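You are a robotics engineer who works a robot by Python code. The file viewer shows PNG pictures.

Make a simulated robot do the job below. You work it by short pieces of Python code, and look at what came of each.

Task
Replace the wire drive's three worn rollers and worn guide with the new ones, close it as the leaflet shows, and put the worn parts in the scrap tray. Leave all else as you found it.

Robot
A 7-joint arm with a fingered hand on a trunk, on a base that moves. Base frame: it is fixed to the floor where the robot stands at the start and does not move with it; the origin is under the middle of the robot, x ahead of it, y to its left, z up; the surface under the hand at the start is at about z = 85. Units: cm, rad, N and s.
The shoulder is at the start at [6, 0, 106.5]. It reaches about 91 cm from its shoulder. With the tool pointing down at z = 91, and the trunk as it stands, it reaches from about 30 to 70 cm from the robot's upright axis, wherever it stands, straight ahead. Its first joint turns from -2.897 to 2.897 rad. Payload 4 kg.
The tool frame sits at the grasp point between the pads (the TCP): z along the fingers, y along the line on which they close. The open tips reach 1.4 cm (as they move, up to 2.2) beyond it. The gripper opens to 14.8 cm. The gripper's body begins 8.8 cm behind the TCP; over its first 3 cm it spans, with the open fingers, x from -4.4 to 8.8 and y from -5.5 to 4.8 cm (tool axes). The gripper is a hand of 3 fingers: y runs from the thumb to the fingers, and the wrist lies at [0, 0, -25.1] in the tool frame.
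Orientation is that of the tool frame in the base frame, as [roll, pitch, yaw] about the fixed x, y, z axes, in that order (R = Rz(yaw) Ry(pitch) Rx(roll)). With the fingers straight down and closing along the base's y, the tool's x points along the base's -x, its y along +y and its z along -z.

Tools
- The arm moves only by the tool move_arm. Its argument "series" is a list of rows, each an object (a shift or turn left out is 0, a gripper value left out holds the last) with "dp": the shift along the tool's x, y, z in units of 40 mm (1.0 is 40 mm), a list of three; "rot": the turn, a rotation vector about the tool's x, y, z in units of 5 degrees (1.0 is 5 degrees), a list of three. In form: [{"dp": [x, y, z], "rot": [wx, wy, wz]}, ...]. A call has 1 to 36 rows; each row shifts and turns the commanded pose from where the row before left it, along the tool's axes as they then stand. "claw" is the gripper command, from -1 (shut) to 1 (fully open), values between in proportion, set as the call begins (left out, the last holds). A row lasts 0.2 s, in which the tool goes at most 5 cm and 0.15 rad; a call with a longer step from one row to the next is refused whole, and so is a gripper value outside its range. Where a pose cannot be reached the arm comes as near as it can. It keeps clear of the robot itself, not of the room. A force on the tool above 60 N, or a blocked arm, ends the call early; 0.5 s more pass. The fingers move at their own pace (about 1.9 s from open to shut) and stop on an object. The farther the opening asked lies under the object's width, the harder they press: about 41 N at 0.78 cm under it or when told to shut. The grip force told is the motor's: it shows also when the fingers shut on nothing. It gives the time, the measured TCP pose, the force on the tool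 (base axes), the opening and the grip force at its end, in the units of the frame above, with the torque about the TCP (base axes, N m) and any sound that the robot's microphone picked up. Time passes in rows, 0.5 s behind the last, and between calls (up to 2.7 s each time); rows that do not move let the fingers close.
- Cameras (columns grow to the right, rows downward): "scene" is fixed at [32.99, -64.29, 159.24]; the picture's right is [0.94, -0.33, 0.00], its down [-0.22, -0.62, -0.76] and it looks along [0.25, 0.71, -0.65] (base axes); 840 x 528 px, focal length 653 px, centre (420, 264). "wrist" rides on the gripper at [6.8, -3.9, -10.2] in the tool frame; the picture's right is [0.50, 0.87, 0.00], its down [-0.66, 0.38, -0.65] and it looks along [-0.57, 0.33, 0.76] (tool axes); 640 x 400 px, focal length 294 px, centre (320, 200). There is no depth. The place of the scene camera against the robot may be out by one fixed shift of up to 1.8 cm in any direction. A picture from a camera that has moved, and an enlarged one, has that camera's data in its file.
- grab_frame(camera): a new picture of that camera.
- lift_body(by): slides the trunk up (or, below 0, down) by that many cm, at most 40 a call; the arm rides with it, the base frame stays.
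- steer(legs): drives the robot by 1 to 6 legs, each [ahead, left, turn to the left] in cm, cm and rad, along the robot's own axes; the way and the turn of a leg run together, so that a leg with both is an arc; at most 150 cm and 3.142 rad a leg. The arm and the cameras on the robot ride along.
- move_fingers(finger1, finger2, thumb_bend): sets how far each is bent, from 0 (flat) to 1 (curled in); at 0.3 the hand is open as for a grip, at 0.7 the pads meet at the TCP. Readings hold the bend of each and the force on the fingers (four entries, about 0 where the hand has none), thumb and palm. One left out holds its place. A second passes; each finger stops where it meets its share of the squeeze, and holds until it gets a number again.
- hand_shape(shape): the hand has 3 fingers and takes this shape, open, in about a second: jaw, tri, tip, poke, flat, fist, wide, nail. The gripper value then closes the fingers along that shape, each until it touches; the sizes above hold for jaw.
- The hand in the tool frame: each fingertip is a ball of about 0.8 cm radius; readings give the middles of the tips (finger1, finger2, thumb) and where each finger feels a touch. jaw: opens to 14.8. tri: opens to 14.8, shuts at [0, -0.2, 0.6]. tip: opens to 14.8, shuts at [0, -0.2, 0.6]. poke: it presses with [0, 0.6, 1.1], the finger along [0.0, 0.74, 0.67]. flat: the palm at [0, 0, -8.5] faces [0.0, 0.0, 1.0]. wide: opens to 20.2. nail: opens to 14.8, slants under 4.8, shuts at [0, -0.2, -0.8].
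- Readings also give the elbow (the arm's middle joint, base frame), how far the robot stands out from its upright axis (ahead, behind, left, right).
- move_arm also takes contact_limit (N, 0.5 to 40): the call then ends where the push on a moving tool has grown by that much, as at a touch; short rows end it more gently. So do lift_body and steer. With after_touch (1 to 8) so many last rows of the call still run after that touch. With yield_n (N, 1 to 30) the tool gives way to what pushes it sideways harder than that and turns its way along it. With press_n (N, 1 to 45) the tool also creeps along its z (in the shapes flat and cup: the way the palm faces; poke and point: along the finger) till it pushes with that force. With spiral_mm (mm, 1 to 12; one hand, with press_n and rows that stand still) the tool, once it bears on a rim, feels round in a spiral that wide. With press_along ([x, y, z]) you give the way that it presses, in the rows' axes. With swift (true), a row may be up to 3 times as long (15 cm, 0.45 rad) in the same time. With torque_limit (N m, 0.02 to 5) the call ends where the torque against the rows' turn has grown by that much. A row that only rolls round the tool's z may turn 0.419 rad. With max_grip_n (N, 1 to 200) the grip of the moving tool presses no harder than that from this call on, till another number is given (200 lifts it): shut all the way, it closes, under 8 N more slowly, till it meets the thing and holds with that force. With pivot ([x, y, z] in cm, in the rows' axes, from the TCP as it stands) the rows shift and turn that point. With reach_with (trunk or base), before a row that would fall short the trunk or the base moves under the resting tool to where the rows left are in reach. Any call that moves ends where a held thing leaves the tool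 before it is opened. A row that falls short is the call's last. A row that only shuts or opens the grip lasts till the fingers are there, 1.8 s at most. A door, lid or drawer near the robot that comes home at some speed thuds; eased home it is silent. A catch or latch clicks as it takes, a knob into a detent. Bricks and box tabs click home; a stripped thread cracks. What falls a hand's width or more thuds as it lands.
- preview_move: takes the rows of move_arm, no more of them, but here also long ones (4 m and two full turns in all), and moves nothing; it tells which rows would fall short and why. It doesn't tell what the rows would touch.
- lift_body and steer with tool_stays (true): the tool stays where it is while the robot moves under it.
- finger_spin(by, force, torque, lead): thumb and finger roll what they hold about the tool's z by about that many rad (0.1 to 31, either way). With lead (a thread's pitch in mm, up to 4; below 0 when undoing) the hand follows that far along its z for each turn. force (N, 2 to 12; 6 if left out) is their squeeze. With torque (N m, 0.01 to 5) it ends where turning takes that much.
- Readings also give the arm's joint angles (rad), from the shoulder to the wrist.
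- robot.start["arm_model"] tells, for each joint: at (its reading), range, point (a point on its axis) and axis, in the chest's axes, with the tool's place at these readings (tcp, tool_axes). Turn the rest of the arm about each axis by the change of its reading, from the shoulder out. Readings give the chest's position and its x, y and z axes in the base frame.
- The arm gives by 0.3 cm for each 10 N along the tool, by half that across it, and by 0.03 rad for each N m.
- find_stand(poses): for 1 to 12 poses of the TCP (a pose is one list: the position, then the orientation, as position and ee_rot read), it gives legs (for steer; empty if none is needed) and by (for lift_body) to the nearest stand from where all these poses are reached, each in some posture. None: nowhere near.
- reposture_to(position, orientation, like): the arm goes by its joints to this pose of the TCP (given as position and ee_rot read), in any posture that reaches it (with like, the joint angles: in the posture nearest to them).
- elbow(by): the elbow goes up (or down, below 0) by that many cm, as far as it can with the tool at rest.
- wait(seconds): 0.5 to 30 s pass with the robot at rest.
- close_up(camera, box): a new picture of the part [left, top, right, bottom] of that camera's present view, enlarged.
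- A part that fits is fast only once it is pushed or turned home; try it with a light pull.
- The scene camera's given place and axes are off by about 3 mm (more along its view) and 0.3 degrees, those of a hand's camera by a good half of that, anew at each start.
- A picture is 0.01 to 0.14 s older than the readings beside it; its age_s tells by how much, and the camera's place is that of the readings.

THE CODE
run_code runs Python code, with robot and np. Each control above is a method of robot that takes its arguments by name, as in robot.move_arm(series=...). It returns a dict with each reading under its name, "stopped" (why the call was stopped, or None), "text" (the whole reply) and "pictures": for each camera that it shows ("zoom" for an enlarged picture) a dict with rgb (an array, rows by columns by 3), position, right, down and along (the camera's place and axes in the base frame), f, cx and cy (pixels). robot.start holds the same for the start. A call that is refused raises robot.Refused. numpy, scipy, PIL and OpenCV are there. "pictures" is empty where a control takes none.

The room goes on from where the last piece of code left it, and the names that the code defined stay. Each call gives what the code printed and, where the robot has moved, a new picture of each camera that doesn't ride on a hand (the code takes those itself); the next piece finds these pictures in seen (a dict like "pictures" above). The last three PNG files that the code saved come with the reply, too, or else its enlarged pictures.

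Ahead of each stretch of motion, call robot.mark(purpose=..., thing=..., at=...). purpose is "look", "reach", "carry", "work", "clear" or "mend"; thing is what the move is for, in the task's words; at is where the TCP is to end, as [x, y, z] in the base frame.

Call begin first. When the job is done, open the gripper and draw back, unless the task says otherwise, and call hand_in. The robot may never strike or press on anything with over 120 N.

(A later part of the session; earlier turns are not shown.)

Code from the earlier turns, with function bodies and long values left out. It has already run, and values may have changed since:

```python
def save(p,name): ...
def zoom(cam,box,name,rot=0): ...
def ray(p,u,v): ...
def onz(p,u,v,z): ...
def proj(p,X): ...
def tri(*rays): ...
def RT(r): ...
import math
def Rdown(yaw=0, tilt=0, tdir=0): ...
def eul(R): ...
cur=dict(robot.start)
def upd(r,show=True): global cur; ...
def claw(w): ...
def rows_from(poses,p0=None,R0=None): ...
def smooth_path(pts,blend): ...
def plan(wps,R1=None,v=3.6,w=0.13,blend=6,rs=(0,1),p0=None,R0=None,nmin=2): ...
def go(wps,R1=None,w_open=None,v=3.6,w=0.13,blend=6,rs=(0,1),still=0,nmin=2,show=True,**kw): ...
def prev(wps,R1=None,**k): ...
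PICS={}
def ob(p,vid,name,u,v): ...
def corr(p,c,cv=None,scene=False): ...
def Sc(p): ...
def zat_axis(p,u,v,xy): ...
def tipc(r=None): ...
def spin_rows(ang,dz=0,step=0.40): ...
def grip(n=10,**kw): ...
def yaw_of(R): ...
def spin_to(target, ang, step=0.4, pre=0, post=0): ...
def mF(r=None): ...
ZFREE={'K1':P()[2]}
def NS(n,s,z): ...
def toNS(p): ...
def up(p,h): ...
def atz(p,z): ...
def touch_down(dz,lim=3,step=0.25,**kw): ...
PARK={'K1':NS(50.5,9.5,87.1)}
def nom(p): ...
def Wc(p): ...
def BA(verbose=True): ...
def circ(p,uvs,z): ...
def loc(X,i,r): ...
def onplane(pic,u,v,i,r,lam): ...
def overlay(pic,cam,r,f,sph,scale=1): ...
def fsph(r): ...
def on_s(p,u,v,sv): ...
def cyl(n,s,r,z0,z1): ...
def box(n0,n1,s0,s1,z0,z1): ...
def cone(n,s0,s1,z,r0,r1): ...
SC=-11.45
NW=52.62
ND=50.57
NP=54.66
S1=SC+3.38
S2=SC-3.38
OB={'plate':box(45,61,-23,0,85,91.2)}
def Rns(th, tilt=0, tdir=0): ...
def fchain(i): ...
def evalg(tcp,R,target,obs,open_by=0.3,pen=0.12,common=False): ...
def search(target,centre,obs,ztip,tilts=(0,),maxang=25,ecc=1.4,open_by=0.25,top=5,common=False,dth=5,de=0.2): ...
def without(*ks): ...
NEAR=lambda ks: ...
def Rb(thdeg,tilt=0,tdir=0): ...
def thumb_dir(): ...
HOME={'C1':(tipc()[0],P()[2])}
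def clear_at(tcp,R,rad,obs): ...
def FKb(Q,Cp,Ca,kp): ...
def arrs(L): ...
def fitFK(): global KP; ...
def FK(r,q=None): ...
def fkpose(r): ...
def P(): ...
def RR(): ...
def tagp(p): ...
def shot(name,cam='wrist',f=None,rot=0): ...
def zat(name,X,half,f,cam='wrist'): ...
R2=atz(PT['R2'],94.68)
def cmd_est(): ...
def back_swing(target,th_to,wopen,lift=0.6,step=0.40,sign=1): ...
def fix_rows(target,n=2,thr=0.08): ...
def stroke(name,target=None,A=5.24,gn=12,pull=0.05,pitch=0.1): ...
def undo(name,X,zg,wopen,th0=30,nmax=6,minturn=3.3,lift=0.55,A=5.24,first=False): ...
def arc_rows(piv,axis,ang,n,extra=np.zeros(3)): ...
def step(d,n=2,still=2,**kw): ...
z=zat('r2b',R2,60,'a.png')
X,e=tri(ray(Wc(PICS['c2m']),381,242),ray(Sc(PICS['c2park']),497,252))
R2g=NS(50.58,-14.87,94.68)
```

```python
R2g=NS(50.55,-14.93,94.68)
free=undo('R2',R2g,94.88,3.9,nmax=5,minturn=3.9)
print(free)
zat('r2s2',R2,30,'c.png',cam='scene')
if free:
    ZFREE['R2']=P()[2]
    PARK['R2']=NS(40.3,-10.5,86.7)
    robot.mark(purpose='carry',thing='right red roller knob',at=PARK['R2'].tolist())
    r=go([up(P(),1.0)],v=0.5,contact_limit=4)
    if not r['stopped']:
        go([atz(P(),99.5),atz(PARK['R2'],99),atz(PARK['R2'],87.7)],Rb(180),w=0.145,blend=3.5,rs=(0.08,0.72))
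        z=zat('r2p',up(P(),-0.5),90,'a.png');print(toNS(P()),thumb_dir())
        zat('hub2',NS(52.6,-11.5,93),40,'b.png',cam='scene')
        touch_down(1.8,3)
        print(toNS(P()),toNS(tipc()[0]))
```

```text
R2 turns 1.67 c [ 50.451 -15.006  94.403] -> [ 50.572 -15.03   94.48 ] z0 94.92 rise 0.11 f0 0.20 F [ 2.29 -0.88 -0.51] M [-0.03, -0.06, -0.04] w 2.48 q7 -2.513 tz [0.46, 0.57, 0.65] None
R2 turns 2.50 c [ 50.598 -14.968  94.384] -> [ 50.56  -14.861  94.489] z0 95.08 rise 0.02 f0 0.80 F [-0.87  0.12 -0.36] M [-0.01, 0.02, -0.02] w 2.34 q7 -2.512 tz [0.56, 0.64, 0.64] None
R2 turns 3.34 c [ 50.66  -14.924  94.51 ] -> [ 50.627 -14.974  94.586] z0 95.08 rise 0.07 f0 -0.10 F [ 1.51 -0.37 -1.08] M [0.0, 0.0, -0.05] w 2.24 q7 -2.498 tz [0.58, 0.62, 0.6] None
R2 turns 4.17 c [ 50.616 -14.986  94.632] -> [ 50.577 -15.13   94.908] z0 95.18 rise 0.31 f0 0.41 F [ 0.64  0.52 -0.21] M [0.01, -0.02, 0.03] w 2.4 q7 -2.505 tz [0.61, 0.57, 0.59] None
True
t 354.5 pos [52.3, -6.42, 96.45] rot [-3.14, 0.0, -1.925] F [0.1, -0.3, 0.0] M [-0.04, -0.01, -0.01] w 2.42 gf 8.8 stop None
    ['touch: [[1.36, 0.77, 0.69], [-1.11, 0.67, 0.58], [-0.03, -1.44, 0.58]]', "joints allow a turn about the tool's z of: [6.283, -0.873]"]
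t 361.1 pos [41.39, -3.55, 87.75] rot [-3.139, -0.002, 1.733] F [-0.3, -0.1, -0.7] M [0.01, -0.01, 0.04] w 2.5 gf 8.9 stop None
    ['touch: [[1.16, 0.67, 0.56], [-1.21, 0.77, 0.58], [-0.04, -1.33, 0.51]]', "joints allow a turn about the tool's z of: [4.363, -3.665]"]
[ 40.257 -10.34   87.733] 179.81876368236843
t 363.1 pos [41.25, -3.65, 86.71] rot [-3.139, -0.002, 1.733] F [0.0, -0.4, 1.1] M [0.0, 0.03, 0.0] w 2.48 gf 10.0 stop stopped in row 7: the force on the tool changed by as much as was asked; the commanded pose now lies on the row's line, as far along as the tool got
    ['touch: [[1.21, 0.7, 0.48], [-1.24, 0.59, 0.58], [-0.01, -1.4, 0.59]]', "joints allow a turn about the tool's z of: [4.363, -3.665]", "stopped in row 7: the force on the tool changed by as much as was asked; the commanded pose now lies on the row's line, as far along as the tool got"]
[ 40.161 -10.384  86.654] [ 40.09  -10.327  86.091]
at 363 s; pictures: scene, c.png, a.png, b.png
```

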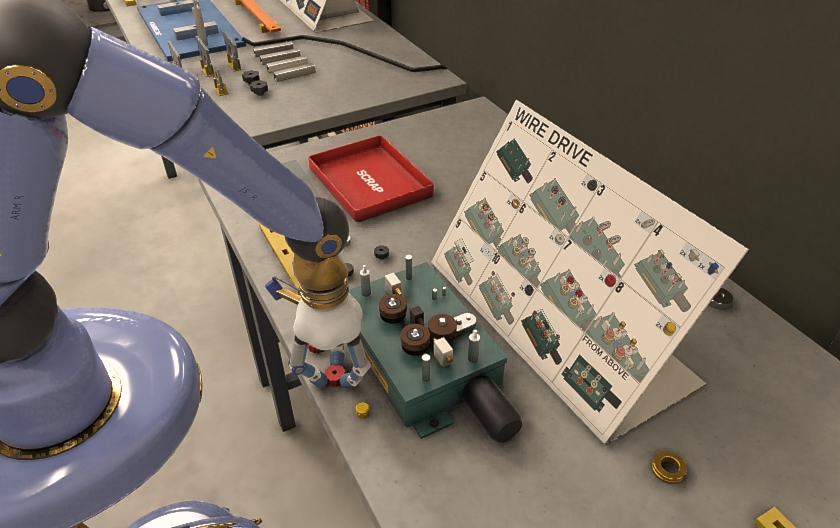

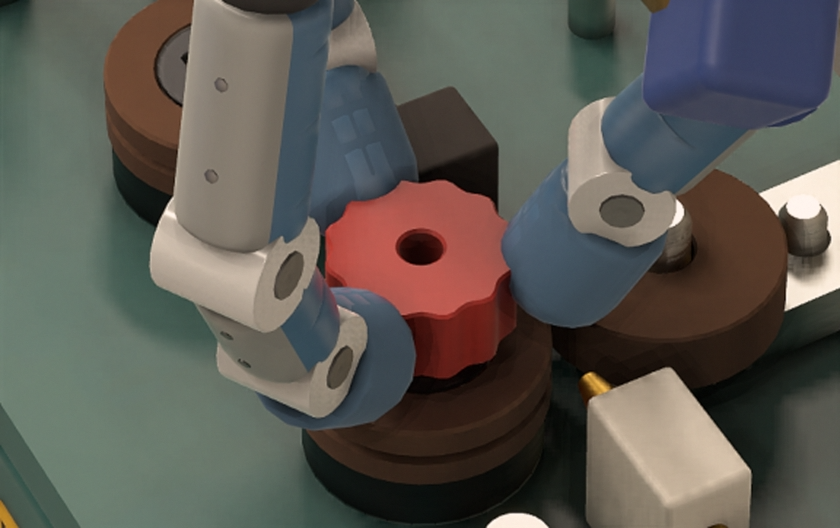

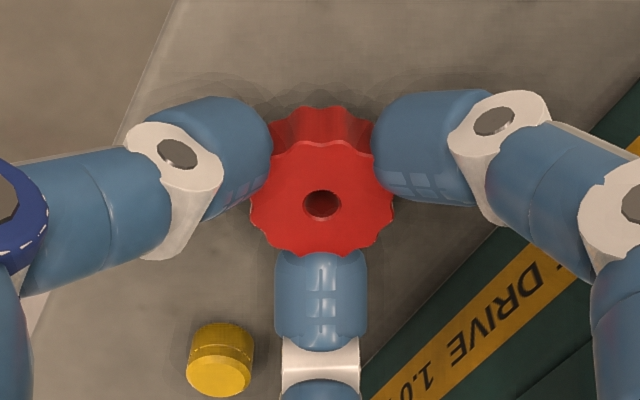

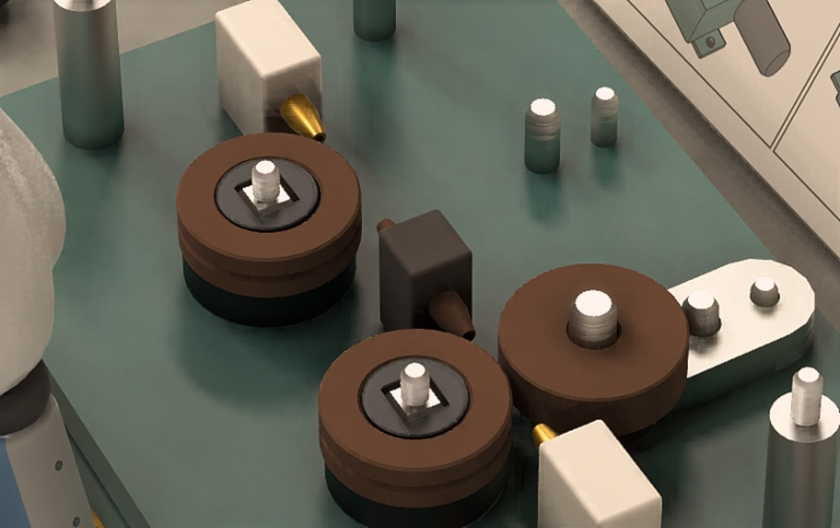

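```python
PARK['R2']=atz(tipc()[0],P()[2])
s=Sc(PICS['hub2'])
for nm,uv,xy in (('stud1',(265,166),(ND,S1)),('stud2',(414,370),(ND,S2)),('axle2',(593,302),(NP,S2))):
    print(nm,toNS(zat_axis(s,*uv,NS(xy[0],xy[1],0))))
for k,sv in (('1',S1),('2',S2)):
    OB['stud'+k]=cyl(ND,sv,0.3,91.2,94.15);OB['axle'+k]=cyl(NP,sv,0.5,92,94.25)
off=['C1','C2','R1','R2','P1','axle1','arm1']
print('D1');o=search('D1',(ND,S1),NEAR(without('D1','hub1','boss1',*off)),93.05,maxang=12,ecc=0.6,dth=5,top=4,open_by=0.3)
print('G no D1');o=search('G',(NW,SC),NEAR(without('G','D1',*off)),93.6,maxang=50,ecc=1.0,dth=5,top=8,open_by=0.15)
print('D2 with G');o=search('D2',(ND,S2),NEAR(without('D2','hub2','boss2','D1',*off)),93.1,maxang=30,ecc=1.4,dth=10,top=3,open_by=0.15)
```

```text
stud1 [50.579 -8.074 94.083]
stud2 [ 50.573 -14.832  94.042]
axle2 [ 54.757 -14.889  94.019]
D1
  0.64 noz1/f0 125 0 0 0.0 -0.2 [2.68, 2.48, 2.84] [4.0, 2.0, 2.0] [93.05, 93.05, 93.05]
  0.63 nozc1/f0 120 0 0 -0.6 0.0 [3.26, 2.32, 2.32] [0.0, 11.0, 11.0] [93.05, 93.05, 93.05]
  0.63 noz1/f2 5 0 0 -0.2 -0.2 [2.4, 2.7, 2.88] [2.0, 6.0, 4.0] [93.05, 93.05, 93.05]
  0.63 noz1/f0 125 0 0 -0.2 -0.2 [2.88, 2.4, 2.7] [4.0, 2.0, 6.0] [93.05, 93.05, 93.05]
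G no D1
  0.18 nozc1/f2 75 0 0 0.8 0.6 [0.9, 2.32, 0.82] [45.0, 15.0, 6.0] [93.6, 93.6, 93.6]
  0.18 nozc1/f0 195 0 0 0.8 0.6 [0.82, 0.9, 2.32] [6.0, 45.0, 15.0] [93.6, 93.6, 93.6]
  0.18 nozc1/f1 315 0 0 0.8 0.6 [2.32, 0.82, 0.9] [15.0, 6.0, 45.0] [93.6, 93.6, 93.6]
  0.14 P2/f2 315 0 0 0.8 0.4 [2.32, 1.0, 0.9] [15.0, 11.0, 45.0] [93.6, 93.6, 93.6]
  0.13 nozc1/f2 80 0 0 0.8 0.6 [0.84, 2.38, 0.82] [40.0, 20.0, 5.0] [93.6, 93.6, 93.6]
  0.13 nozc1/f0 200 0 0 0.8 0.6 [0.82, 0.84, 2.38] [5.0, 40.0, 20.0] [93.6, 93.6, 93.6]
  0.13 nozc1/f1 320 0 0 0.8 0.6 [2.38, 0.82, 0.84] [20.0, 5.0, 40.0] [93.6, 93.6, 93.6]
  0.10 D2/f2 200 0 0 0.8 0.4 [1.02, 0.84, 2.38] [8.0, 40.0, 20.0] [93.6, 93.6, 93.6]
D2 with G
  -0.35 G2/f2 300 0 0 -1.4 0.2 [1.26, 2.86, 3.3] [4.0, 29.0, 25.0] [93.1, 93.1, 93.1]
  -0.37 G2/f0 60 0 0 -1.4 -0.2 [2.86, 1.26, 3.3] [29.0, 4.0, 25.0] [93.1, 93.1, 93.1]
  -0.41 G/f1 300 0 0 -1.4 0.0 [1.26, 3.08, 3.08] [0.0, 27.0, 27.0] [93.1, 93.1, 93.1]
at 363 s; pictures: none, as the robot has not moved
```

```python
robot.mark(purpose='clear',thing='right red roller knob',at=up(P(),6).tolist())
upd(robot.move_arm(series=[{},{}],claw=claw(3.9)),False)
D1=NS(50.58,-8.10,93.17);D2=NS(50.57,-14.88,93.17)
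robot.mark(purpose='reach',thing='left worn drive roller',at=atz(D1,93.4).tolist())
go([atz(P(),94),NS(41,-10,98.5),atz(D1,99),atz(D1,96.0)],Rb(122),w_open=4.7,blend=3.5,rs=(0.3,0.95),still=1)
z=zat('d1a',NS(51,-9,93.2),75,'a.png');print(toNS(P()),thumb_dir(),proj(Wc(z),atz(D1,94.05)))
go([atz(D1,93.4)],Rb(122),v=0.8,contact_limit=4)
r=upd(robot.move_arm(series=fix_rows(atz(D1,93.4)),claw=-1,max_grip_n=10));print(toNS(P()),toNS(tipc()[0]),tipc()[2],cur['finger forces'])
HOME['D1']=(tipc()[0],P()[2])
robot.mark(purpose='carry',thing='left worn drive roller',at=NS(62.3,27.6,86.9).tolist())
r=go([up(P(),2.6)],v=0.4,contact_limit=8,still=2);print(toNS(P()),toNS(tipc()[0]))
zat('d1s',D1,35,'b.png',cam='scene');zat('d1b',up(P(),-0.5),80,'c.png')
```

```text
t 367.7 pos [51.16, 0.45, 95.99] rot [3.141, 0.003, 0.721] F [1.1, -0.2, -0.3] M [-0.03, 0.02, 0.01] w 4.72 gf 0.0 stop None
    ["joints allow a turn about the tool's z of: [2.269, -4.712]"]
[50.628 -8.042 96.   ] 121.9066617728497 [280.43  200.529]
t 369.6 pos [51.23, 0.34, 93.35] rot [3.141, 0.001, 0.723] F [-0.1, 0.8, 0.2] M [0.02, -0.04, 0.0] w 4.72 gf 0.0 stop None
    ["joints allow a turn about the tool's z of: [2.967, -4.712]"]
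t 370.9 pos [51.22, 0.34, 93.34] rot [3.141, 0.001, 0.723] F [0.2, 0.7, -0.1] M [0.02, 0.04, 0.0] w 3.47 gf 6.7 stop None
    ['mean force: [0.15, 0.16, -0.06]', 'touch: [[1.65, 0.93, 0.62], [-1.64, 0.96, 0.63], [0.04, -1.85, 0.61]]', "joints allow a turn about the tool's z of: [2.967, -4.712]"]
[50.631 -8.081 93.357] [50.663 -8.142 92.764] 2.51042125288767 [5.9, 6.3, 0.0, 0.0, 6.0, 0.0]
t 373.4 pos [51.18, 0.24, 95.98] rot [3.14, 0.001, 0.723] F [0.1, -0.3, -0.8] M [0.02, -0.02, -0.01] w 3.49 gf 10.0 stop None
    ['mean force: [0.0, 0.43, -0.95]', 'touch: [[1.73, 1.02, 0.48], [-1.7, 1.04, 0.59], [0.0, -1.92, 0.6]]', "joints allow a turn about the tool's z of: [2.269, -4.712]"]
[50.548 -8.183 95.98 ] [50.571 -8.309 95.373]
at 373 s; pictures: scene, a.png, b.png, c.png
```

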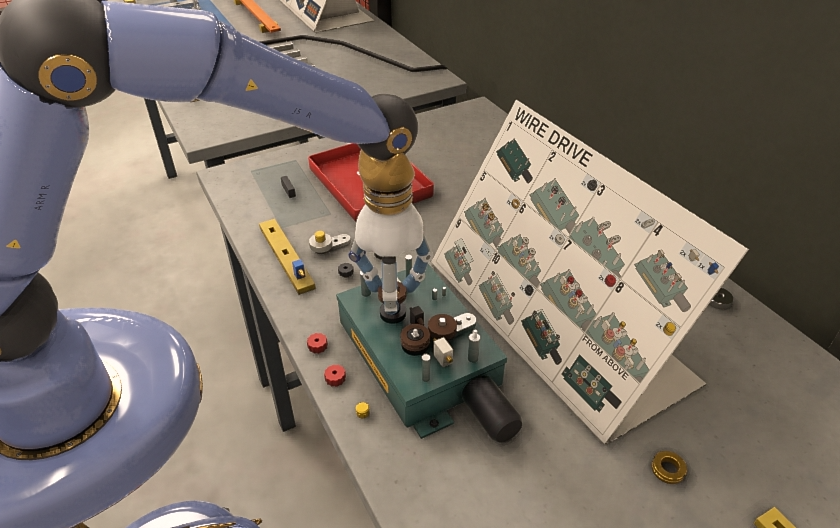

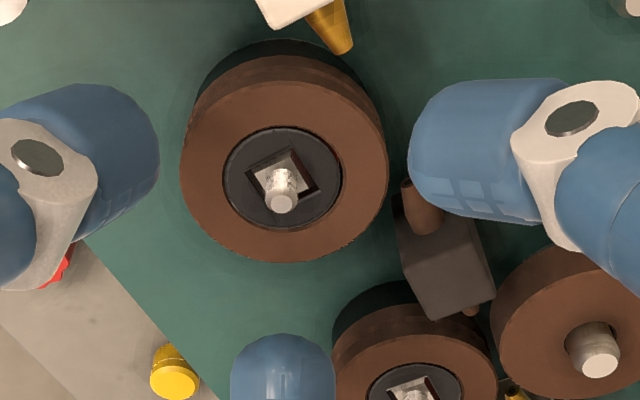

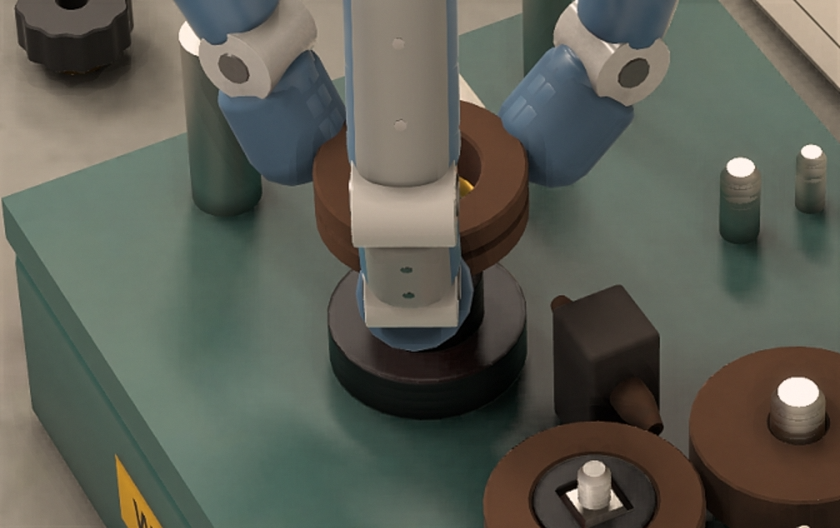

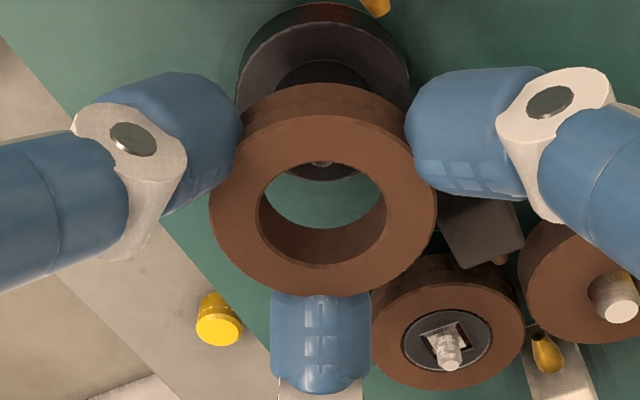

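```python
T=NS(62.6,28.0,88.0)
prev([atz(P(),100),NS(55,10,100),atz(T,95),T],Rb(122))
go([atz(P(),100.5),NS(55,10,100),atz(T,95),T],Rb(122),blend=5)
shot('tray1',f='a.png');print(toNS(P()))
touch_down(2.0,3);print(toNS(P()))
robot.mark(purpose='clear',thing='left worn drive roller',at=up(P(),6).tolist())
upd(robot.move_arm(series=[{},{}],claw=claw(4.6)),False)
zat('tray1s',P(),50,'b.png',cam='scene')
```

```text
16 every row is in reach
fingertips at the last pose, as now bent (base frame): [[59.6, 38.5, 87.6], [56.4, 35.6, 87.5], [55.6, 39.8, 87.5]]
t 377.0 pos [57.0, 38.13, 88.2] rot [-3.139, -0.003, 0.726] F [-0.4, 0.1, -0.8] M [0.01, 0.01, 0.01] w 3.49 gf 10.2 stop None
    ['touch: [[1.73, 0.86, 0.53], [-1.7, 0.97, 0.67], [0.01, -1.92, 0.58]]', "joints allow a turn about the tool's z of: [1.571, -4.712]"]
[62.568 28.109 88.199]
t 379.0 pos [57.11, 38.1, 86.9] rot [-3.139, -0.003, 0.726] F [0.0, 0.5, 0.8] M [-0.04, 0.0, -0.01] w 3.5 gf 10.1 stop stopped in row 8: the force on the tool changed by as much as was asked; the commanded pose now lies on the row's line, as far along as the tool got
    ['touch: [[1.64, 0.89, 0.52], [-1.7, 0.99, 0.56], [0.0, -1.98, 0.59]]', "joints allow a turn about the tool's z of: [1.571, -4.712]", "stopped in row 8: the force on the tool changed by as much as was asked; the commanded pose now lies on the row's line, as far along as the tool got"]
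[62.636 28.1   86.947]
at 381 s; pictures: scene, a.png, b.png
```

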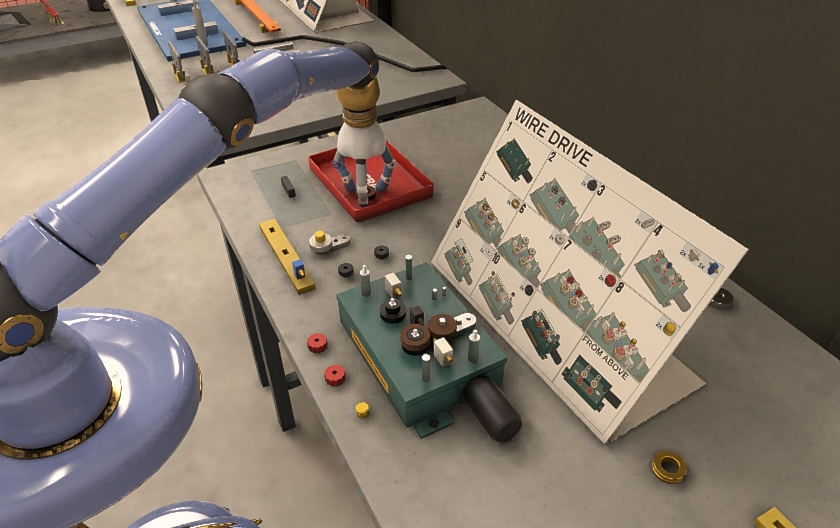

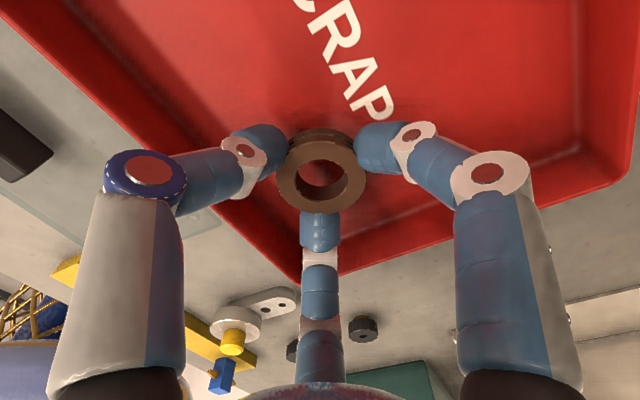

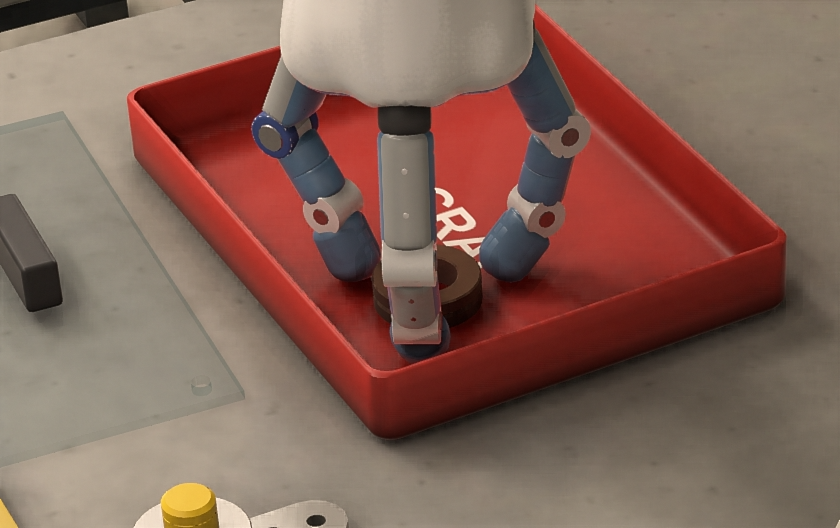

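```python
obs=NEAR(without('G','D1',*off))
OB['G']=box(51.92,53.44,SC-0.76,SC+0.76,91.2,93.95)
for th in (190,197,205):
  for dn,ds in ((0.6,0.3),(0.7,0.45),(0.8,0.5),(0.6,0.5),(0.8,0.3)):
    e=evalg(np.array([52.68+dn,SC+ds,93.62+0.6]),Rns(math.radians(th)),'G',obs,0.2,pen=0.15)
    if e: print(th,dn,ds,round(e[0][0],2),e[0][1],e[1][:,0].round(2),e[1][:,1].round())
G=NS(52.68,-11.47,93.73);Gt=NS(52.68+0.7,-11.47+0.45,94.0)
robot.mark(purpose='reach',thing='worn guide',at=Gt.tolist())
go([atz(P(),95),NS(56,12,100.5),atz(Gt,100),atz(Gt,96.2)],Rb(197),blend=5,rs=(0.15,0.9))
r=upd(robot.move_fingers(finger1=0.668,finger2=0.672,thumb_bend=0.594));print(cur['fingertips'],cur['bend'])
z=zat('g1',G,55,'a.png');print(toNS(P()),thumb_dir(),proj(Wc(z),G))
zat('g1s',G,30,'b.png',cam='scene')
```

```text
190 0.6 0.3 -0.29 P2/f1 [1.12 1.26 2.04] [ 1. 50. 10.]
190 0.7 0.45 -0.13 P2/f1 [0.94 1.1  2.14] [ 5. 50. 10.]
190 0.8 0.5 -0.01 P2/f1 [0.86 0.94 2.24] [11. 50. 10.]
190 0.6 0.5 -0.18 P2/f1 [0.94 1.26 2.04] [ 5. 50. 10.]
190 0.8 0.3 -0.15 P2/f1 [1.02 0.94 2.24] [18. 50. 10.]
197 0.6 0.3 -0.14 P2/f1 [1.12 1.1  2.1 ] [ 5. 43. 17.]
197 0.7 0.45 0.05 P2/f1 [0.96 0.96 2.2 ] [ 1. 43. 17.]
197 0.8 0.5 0.16 P2/f1 [0.88 0.82 2.3 ] [ 9. 43. 17.]
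197 0.6 0.5 0.01 P2/f1 [0.92 1.1  2.1 ] [ 9. 43. 17.]
197 0.8 0.3 0.0 P2/f1 [1.06 0.82 2.3 ] [13. 43. 17.]
205 0.6 0.3 -0.15 D2/f2 [1.1  0.98 2.2 ] [ 5. 35. 25.]
205 0.7 0.45 -0.06 D2/f2 [0.96 0.86 2.32] [ 3. 35. 25.]
205 0.6 0.5 -0.0 nozc1/f0 [0.9  0.98 2.2 ] [ 5. 35. 25.]
t 384.4 pos [54.49, -1.97, 95.9] rot [3.137, -0.003, 2.03] F [-0.3, 0.2, 0.1] M [-0.01, -0.04, 0.0] w 4.69 gf 0.0 stop None
    ["joints allow a turn about the tool's z of: [4.189, -3.316]"]
t 385.7 pos [54.43, -2.04, 95.96] rot [3.135, 0.0, 2.03] F [-0.7, -0.1, -0.5] M [0.01, 0.01, -0.03] w 2.6 gf 0.1 stop None
    ['mean force: [0.01, 0.04, -0.1]']
[[1.55, 0.87, 0.68], [-1.57, 0.9, 0.72], [-0.04, -2.87, 0.58]] [0.64, 0.64, 0.58]
[ 53.357 -10.993  96.02 ] 196.8270028410797 [321.034 201.28 ]
at 386 s; pictures: scene, a.png, b.png
```

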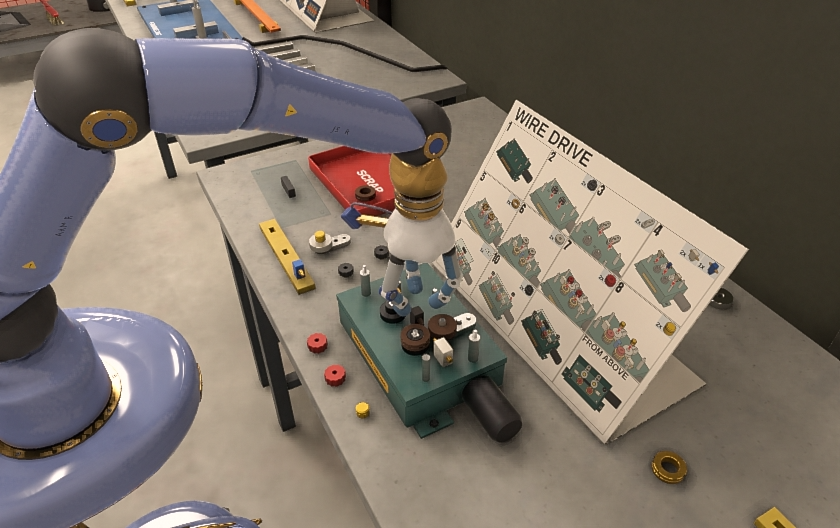

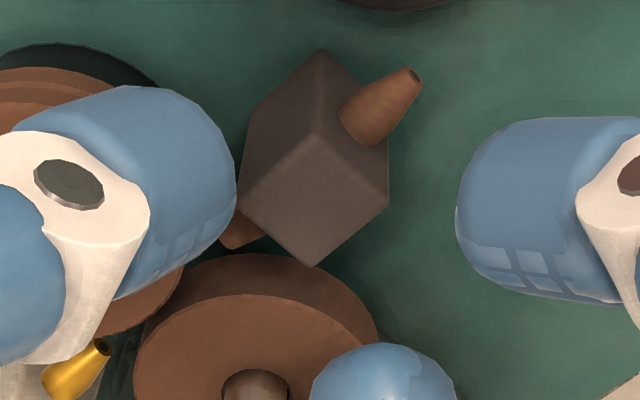

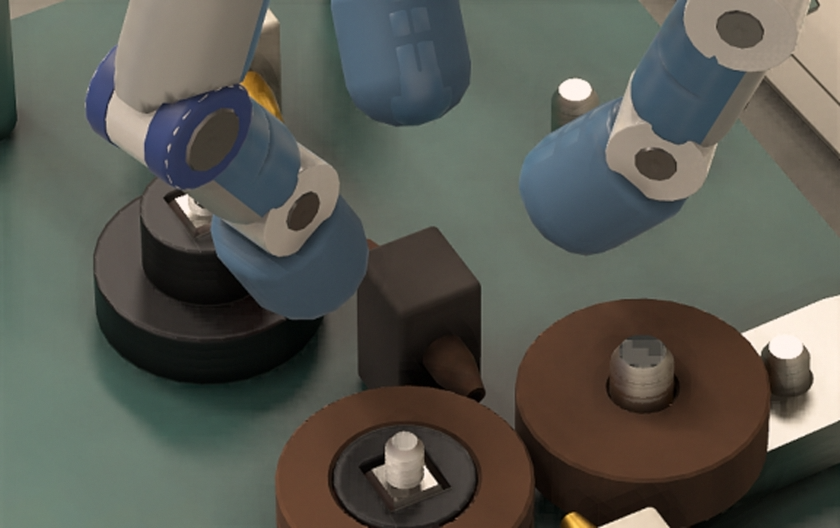

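```python
w=Wc(PICS['g1']);cs=np.array([toNS(onz(w,*uv,93.73)) for uv in ((318,131),(390,201),(313,269),(237,203))]);print(cs,cs.mean(0))
Gm=cs.mean(0);Gt=NS(Gm[0]+0.75,Gm[1]+0.5,94.0)
go([atz(Gt,95.4)],Rb(197),v=0.6);print(cur['fingertips'],cur['bend'],toNS(P()))
```

```text
[[ 51.924 -10.765  93.73 ]
 [ 53.309 -10.795  93.73 ]
 [ 53.378 -12.331  93.73 ]
 [ 51.929 -12.307  93.73 ]] [ 52.635 -11.55   93.73 ]
t 387.2 pos [54.44, -2.1, 95.44] rot [3.141, 0.004, 2.038] F [1.0, -0.4, 0.1] M [-0.02, 0.02, 0.0] w 2.35 gf 0.0 stop None
    ["joints allow a turn about the tool's z of: [4.189, -3.316]"]
[[1.33, 0.71, 0.61], [-1.3, 0.62, 0.68], [-0.04, -2.87, 0.58]] [0.66, 0.67, 0.58] [ 53.368 -11.112  95.461]
at 387 s; pictures: scene
```

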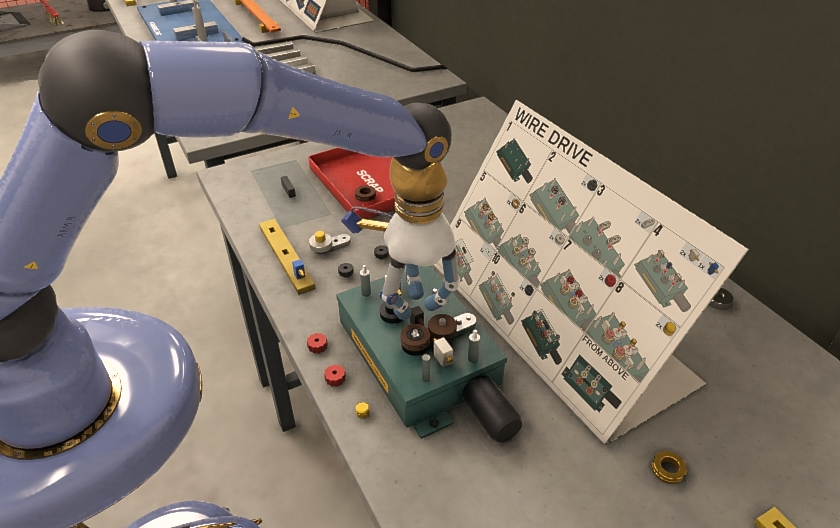

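```python
go([atz(Gt,93.95)],Rb(197),v=0.35,contact_limit=2);print(cur['fingertips'],toNS(P()))
r=upd(robot.move_fingers(finger1=0.76,finger2=0.76,thumb_bend=0.72));print(cur['fingertips'],cur['bend'],cur['finger forces'],toNS(P()))
z=zat('g2',G,55,'a.png');zat('g2s',G,30,'b.png',cam='scene')
```

```text
t 388.8 pos [54.39, -1.97, 93.98] rot [-3.135, 0.0, 2.029] F [0.1, 0.4, 0.0] M [0.03, -0.07, -0.01] w 2.35 gf 0.0 stop None
    ["joints allow a turn about the tool's z of: [4.189, -3.316]"]
[[1.33, 0.71, 0.61], [-1.3, 0.62, 0.68], [-0.04, -2.87, 0.58]] [ 53.355 -10.947  93.987]
t 390.1 pos [54.36, -1.99, 94.01] rot [-3.134, 0.0, 2.029] F [-1.5, 0.7, 1.6] M [-0.02, 0.05, -0.03] w 1.32 gf 2.2 stop None
    ['mean force: [-0.4, 0.15, 0.57]', 'touch: [-, -, [-0.21, -1.79, 0.99]]']
[[0.67, 0.27, 0.28], [-0.54, 0.3, 0.31], [-0.05, -2.24, 1.09]] [0.71, 0.71, 0.66] [0.0, 0.1, 0.0, 0.0, 4.9, 0.1] [ 53.306 -10.961  94.009]
at 390 s; pictures: scene, a.png, b.png
```

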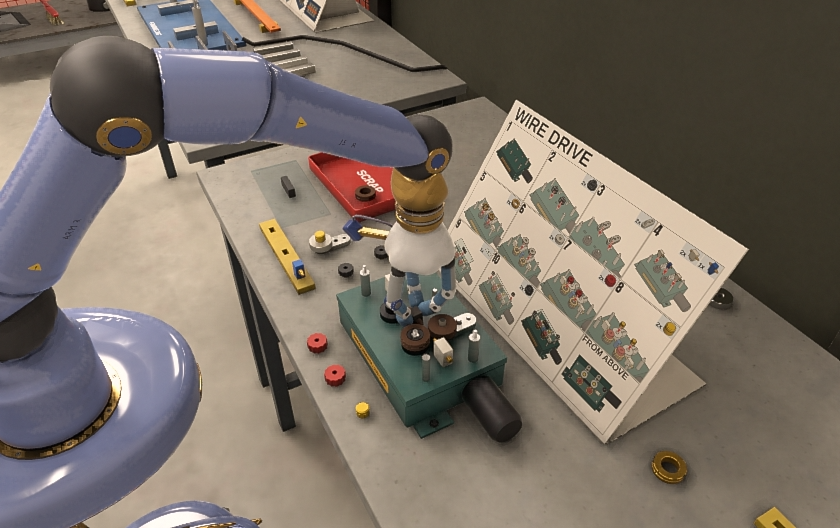

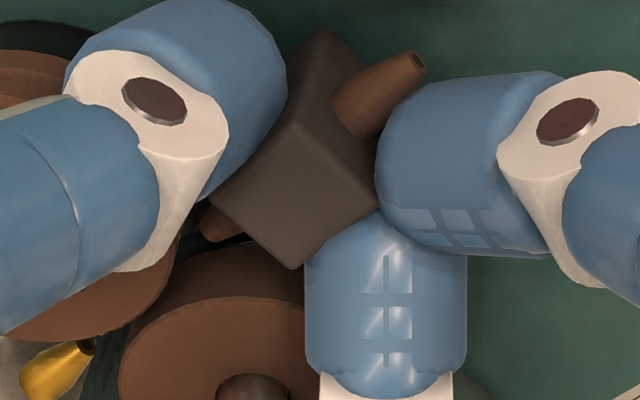

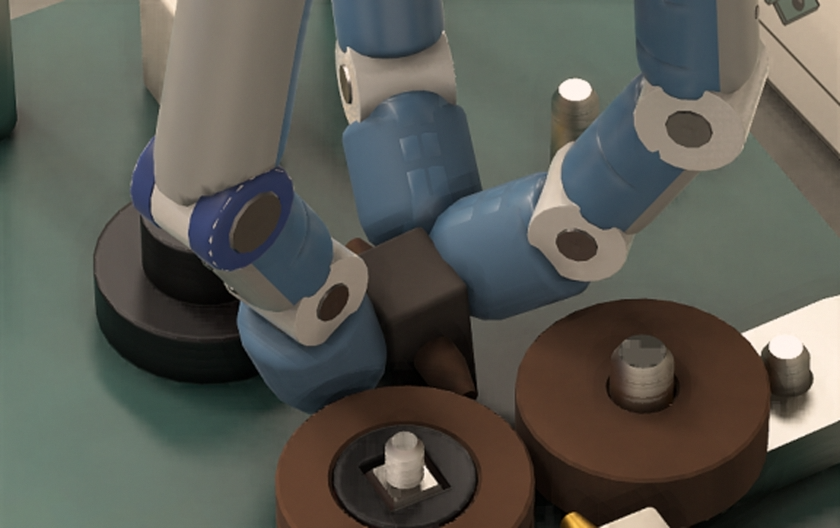

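```python
robot.mark(purpose='carry',thing='worn guide',at=NS(61.5,34.0,88.5).tolist())
r=go([up(P(),2.2)],v=0.3,contact_limit=8,still=2);print(cur['fingertips'],cur['bend'],cur['finger forces'],toNS(P()))
z=zat('g3',up(G,2.2),55,'a.png');zat('g3s',up(G,1),30,'b.png',cam='scene')
```

```text
t 392.6 pos [54.43, -2.03, 95.98] rot [-3.135, 0.0, 2.029] F [0.2, 0.6, -0.2] M [-0.01, 0.0, -0.01] w 1.28 gf 2.4 stop None
    ['mean force: [0.06, -0.13, 0.2]', 'touch: [-, -, [-0.15, -1.71, 1.06]]', "joints allow a turn about the tool's z of: [4.189, -3.316]"]
[[0.67, 0.27, 0.28], [-0.54, 0.3, 0.31], [-0.05, -2.24, 1.09]] [0.71, 0.71, 0.67] [0.0, 0.0, 0.0, 0.1, 4.3, 0.1] [ 53.335 -11.006  95.994]
at 393 s; pictures: scene, a.png, b.png
```

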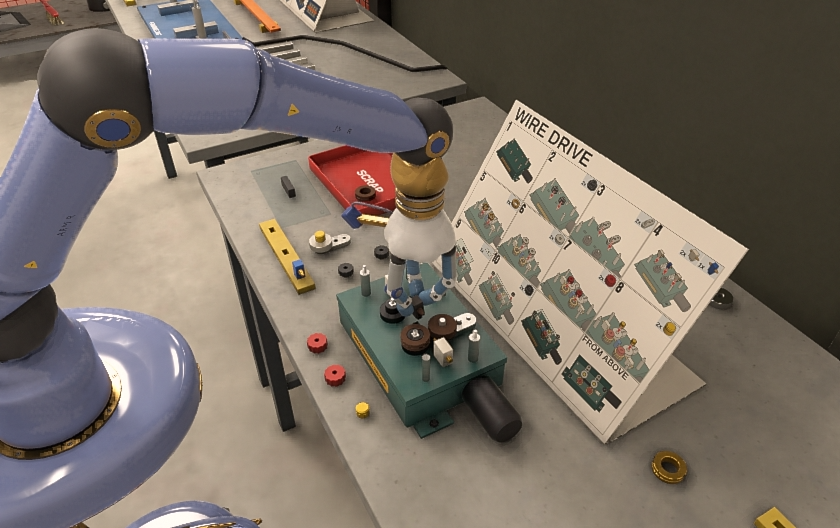

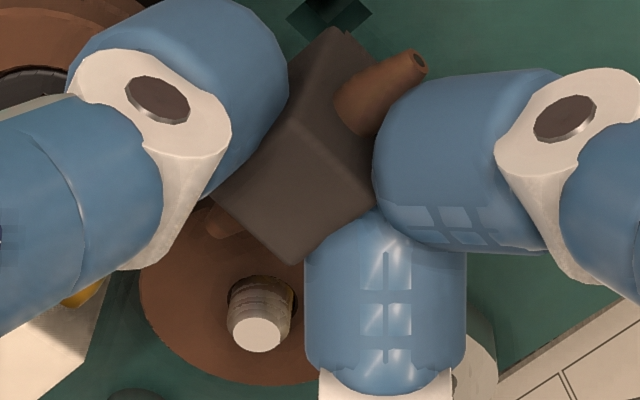

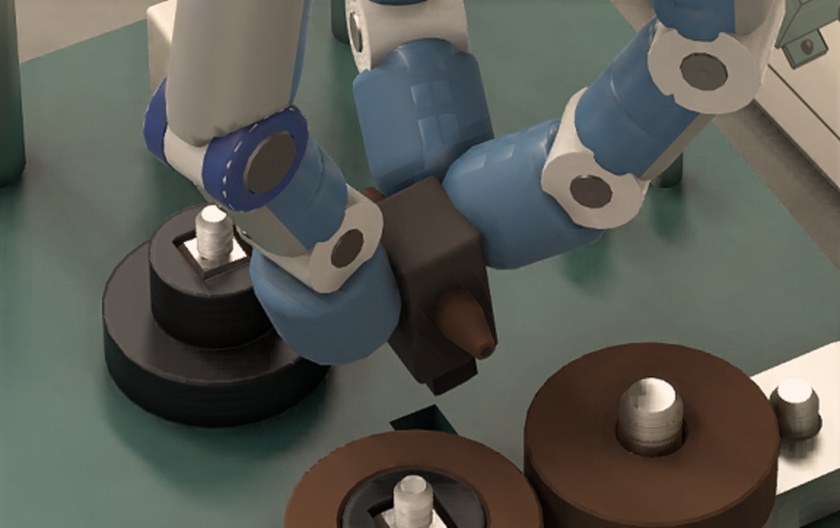

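```python
T=NS(62.8,35.0,90.8);Rt=Rb(197,math.radians(10),math.radians(28))
prev([atz(P(),102.5),NS(56,10,102.5),atz(T,97),T],Rt)
robot.mark(purpose='carry',thing='worn guide',at=atz(T,89.4).tolist())
go([atz(P(),102.5),NS(56,10,102.5),atz(T,97),T],Rt,blend=5,rs=(0.4,0.9),v=3.2)
print(toNS(P()),cur['fingertips'])
zat('sock',NS(52.6,-11.5,91.5),30,'c.png',cam='scene')
touch_down(2.4,1.5,step=0.2);print(toNS(P()))
zat('tray2w',up(P(),-1),100,'a.png')
robot.mark(purpose='clear',thing='worn guide',at=up(P(),6).tolist())
upd(robot.move_arm(series=[{},{}],claw=claw(4.6)),False)
zat('tray2s',P(),50,'b.png',cam='scene')
```

```text
19 every row is in reach
fingertips at the last pose, as now bent (base frame): [[56.2, 45.7, 90.9], [56.8, 44.5, 90.8], [54.3, 44.0, 89.6]]
t 397.2 pos [56.24, 45.01, 91.02] rot [2.967, -0.033, 2.035] F [-0.6, -0.2, -1.0] M [0.0, -0.01, -0.04] w 1.26 gf 2.1 stop None
    ['touch: [-, -, [-0.18, -1.64, 1.01]]', "joints allow a turn about the tool's z of: [2.793, -3.665]"]
[62.898 35.02  91.075] [[0.67, 0.27, 0.28], [-0.54, 0.3, 0.31], [-0.05, -2.24, 1.09]]
t 399.8 pos [56.29, 44.93, 89.37] rot [2.967, -0.036, 2.035] F [0.6, -1.0, 1.1] M [0.01, 0.02, -0.03] w 1.25 gf 2.1 stop stopped in row 10: the force on the tool changed by as much as was asked; the commanded pose now lies on the row's line, as far along as the tool got
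    ['touch: [-, -, [-0.16, -1.71, 0.99]]', "joints allow a turn about the tool's z of: [2.793, -3.665]", "stopped in row 10: the force on the tool changed by as much as was asked; the commanded pose now lies on the row's line, as far along as the tool got"]
[62.923 35.008 89.386]
at 401 s; pictures: scene, c.png, a.png, b.png
```

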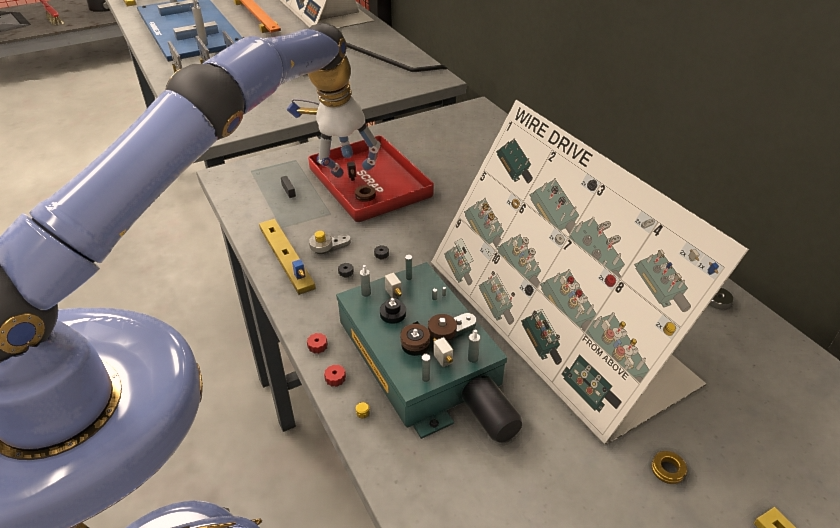

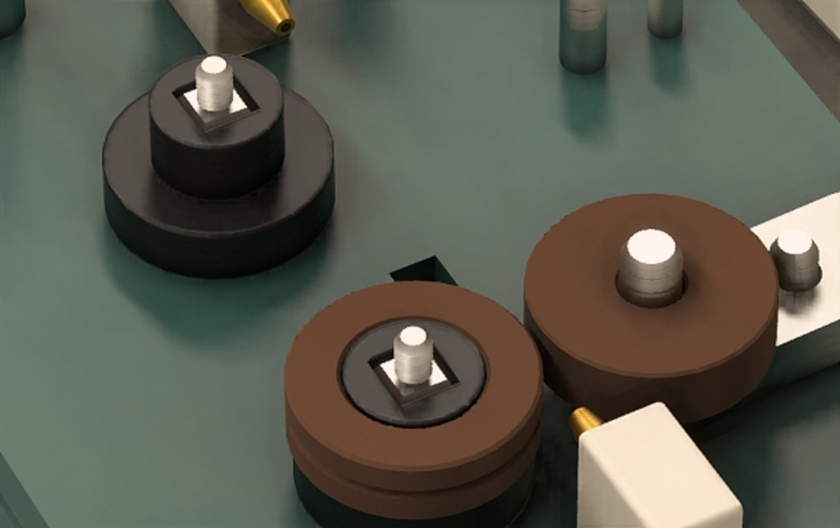

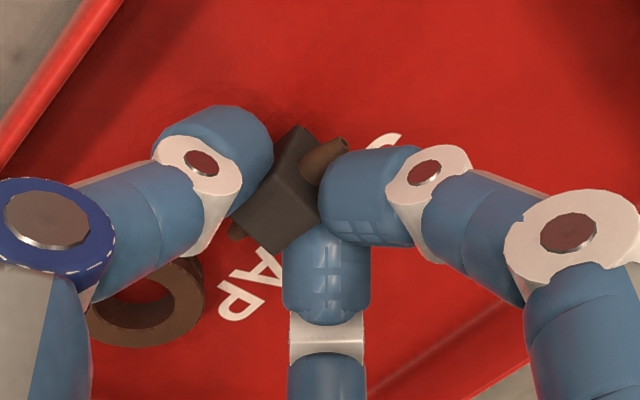

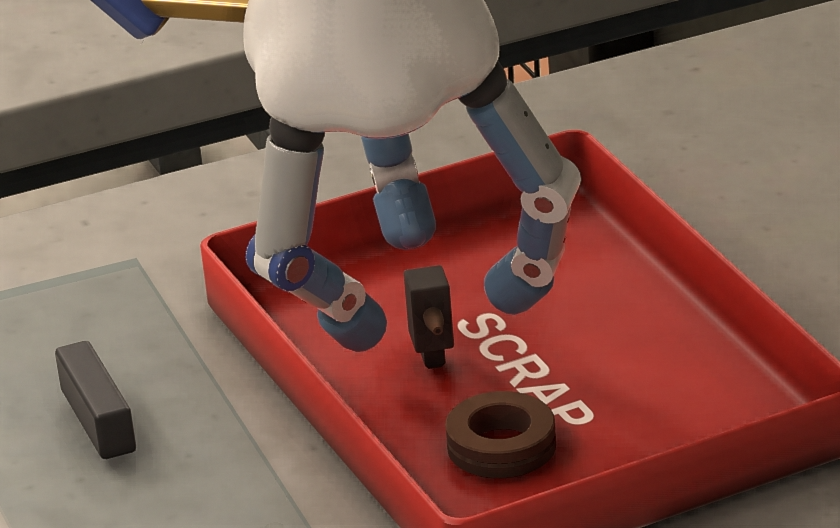

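```python
gone=['G','nozc1','nozc2','D1']
print('D2');o=search('D2',(ND,S2),NEAR(without('D2','hub2','boss2',*off,*gone)),93.05,maxang=14,ecc=0.6,dth=3,top=6,open_by=0.25,common=True)
print('P2');o=search('P2',(NP+0.05,S2-0.05),NEAR(without('P2','D2','axle2',*off,*gone)),93.12,maxang=14,ecc=0.6,dth=3,top=6,open_by=0.25,common=True)
```

```text
D2
  0.22 G2/f0 39 0 0 -0.6 0.2 [2.9, 2.04, 2.96] [12.0, 1.0, 12.0] [93.05, 93.05, 93.05]
  0.18 P2/f0 159 0 0 -0.6 0.2 [2.96, 2.9, 2.04] [12.0, 12.0, 1.0] [93.05, 93.05, 93.05]
  0.18 P2/f1 279 0 0 -0.6 0.2 [2.04, 2.96, 2.9] [1.0, 12.0, 12.0] [93.05, 93.05, 93.05]
  0.10 G2/f2 282 0 0 -0.6 0.2 [2.04, 2.92, 2.94] [0.0, 12.0, 12.0] [93.05, 93.05, 93.05]
  0.08 P2/f2 36 0 0 -0.4 0.4 [3.08, 2.14, 2.7] [8.0, 4.0, 12.0] [93.05, 93.05, 93.05]
  0.07 G2/f2 279 0 0 -0.4 0.4 [2.14, 2.66, 3.1] [5.0, 12.0, 7.0] [93.05, 93.05, 93.05]
P2
  0.23 arm2/f1 270 0 0 0.0 0.6 [2.38, 2.3, 3.2] [11.0, 10.0, 1.0] [93.12, 93.12, 93.12]
  0.17 arm2/f1 270 0 0 0.0 0.4 [2.5, 2.42, 3.0] [7.0, 6.0, 1.0] [93.12, 93.12, 93.12]
  0.16 st2/f2 273 0 0 -0.2 0.6 [2.24, 2.42, 3.2] [9.0, 12.0, 3.0] [93.12, 93.12, 93.12]
  0.16 arm2/f2 27 0 0 0.2 0.6 [3.2, 2.5, 2.16] [5.0, 13.0, 8.0] [93.12, 93.12, 93.12]
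  0.16 arm2/f0 147 0 0 0.2 0.6 [2.16, 3.2, 2.5] [8.0, 5.0, 13.0] [93.12, 93.12, 93.12]
  0.16 arm2/f1 267 0 0 0.2 0.6 [2.5, 2.16, 3.2] [13.0, 8.0, 5.0] [93.12, 93.12, 93.12]
at 401 s; pictures: none, as the robot has not moved
```

```python
Dt=NS(50.55-0.62,-14.88+0.2,93.43)
robot.mark(purpose='reach',thing='right worn drive roller',at=Dt.tolist())
go([atz(P(),96),NS(56,12,100.5),atz(Dt,100),atz(Dt,96.0)],Rb(160),w_open=5.05,blend=5,rs=(0.1,0.8),still=1)
z=zat('d2a',NS(51.5,-14.5,93.2),75,'a.png');print(toNS(P()),thumb_dir(),proj(Wc(z),atz(D2,94.05)))
zat('tray2s',NS(63,33,86),50,'b.png',cam='scene')
```

```text
t 405.4 pos [51.64, -6.12, 95.97] rot [3.141, 0.0, 1.391] F [0.7, -0.1, -0.1] M [0.02, 0.05, 0.01] w 5.06 gf 0.1 stop None
    ["joints allow a turn about the tool's z of: [3.84, -3.84]"]
[ 49.917 -14.593  95.979] 160.2215738742515 [270.155 234.789]
at 405 s; pictures: scene, a.png, b.png
```

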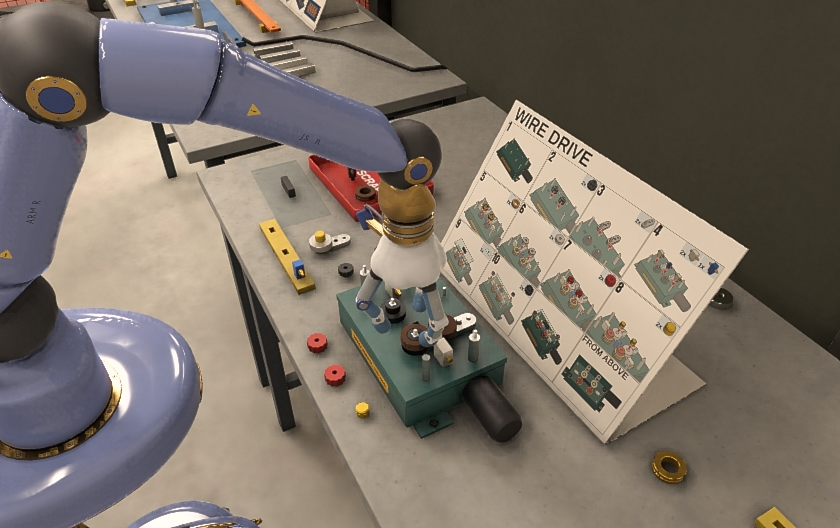

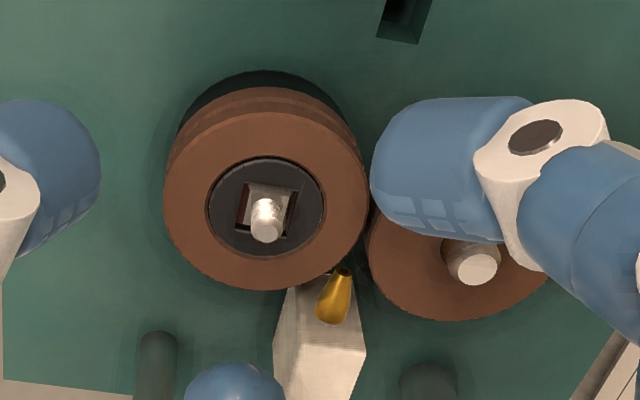

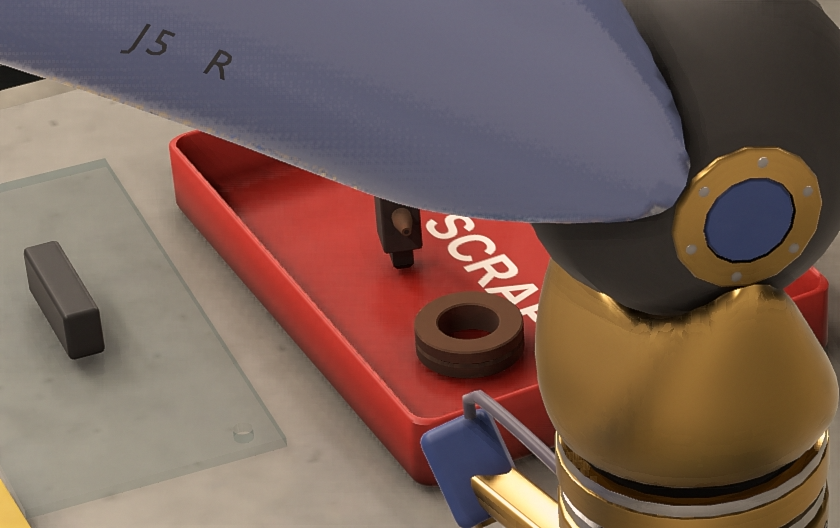

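```python
w=Wc(PICS['d2a']);print(toNS(onz(w,265,231,94.05)));c,r_,e=circ(w,[(163,200),(190,140),(265,112),(345,145),(368,205),(335,268),(265,290),(190,260)],93.17);print(toNS(c),r_,e)
Dt=atz(c+NS(-0.62,0.2,0),93.43)
go([Dt],Rb(160),v=0.6,contact_limit=2.5)
if not cur['stopped']:
    r=upd(robot.move_arm(series=[{},{}],claw=-1,max_grip_n=10));print(toNS(P()),toNS(tipc()[0]),tipc()[1:],cur['finger forces'])
    HOME['D2']=(tipc()[0],P()[2])
    robot.mark(purpose='carry',thing='right worn drive roller',at=NS(68.3,28.3,87.1).tolist())
    r=go([up(P(),2.6)],v=0.4,contact_limit=8,still=2);print(toNS(P()),toNS(tipc()[0]),cur['fingertips'])
zat('d2s',D2,35,'b.png',cam='scene');zat('d2b',up(P(),-0.5),80,'c.png')
```

```text
[ 50.46  -14.816  94.05 ]
[ 50.518 -14.882  93.17 ] 1.9722875993117492 0.048300986346272
t 407.2 pos [51.64, -6.3, 93.55] rot [3.138, -0.002, 1.382] F [-0.2, -0.2, -0.2] M [0.0, -0.01, 0.02] w 5.06 gf 0.1 stop None
    ["joints allow a turn about the tool's z of: [3.84, -3.84]"]
t 408.8 pos [51.6, -6.29, 93.54] rot [3.138, -0.002, 1.382] F [-0.4, 1.3, -0.1] M [-0.03, -0.01, -0.01] w 3.13 gf 10.3 stop None
    ['mean force: [-0.42, -0.1, -0.04]', 'touch: [[2.07, 1.21, 0.6], [-1.9, 1.24, 0.48], [0.0, -1.18, 0.51]]', "joints allow a turn about the tool's z of: [3.84, -3.84]"]
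[ 49.874 -14.72   93.503] [ 50.658 -14.953  92.965] (array([0.053, 0.815]), np.float64(2.5556381753000874)) [8.5, 7.0, 0.0, 0.0, 7.9, 0.0]
t 411.2 pos [51.59, -6.22, 96.08] rot [3.138, -0.002, 1.382] F [0.6, -1.3, -0.7] M [0.03, 0.01, 0.01] w 3.22 gf 10.0 stop None
    ['mean force: [0.54, 0.4, -0.75]', 'touch: [[1.98, 1.07, 0.58], [-1.8, 1.17, 0.48], [0.09, -1.27, 0.48]]', "joints allow a turn about the tool's z of: [3.84, -3.84]"]
[ 49.876 -14.723  96.033] [ 50.649 -14.964  95.495] [[2.54, 1.31, 0.6], [-2.46, 1.28, 0.54], [0.02, -1.74, 0.48]]
at 411 s; pictures: scene, b.png, c.png
```

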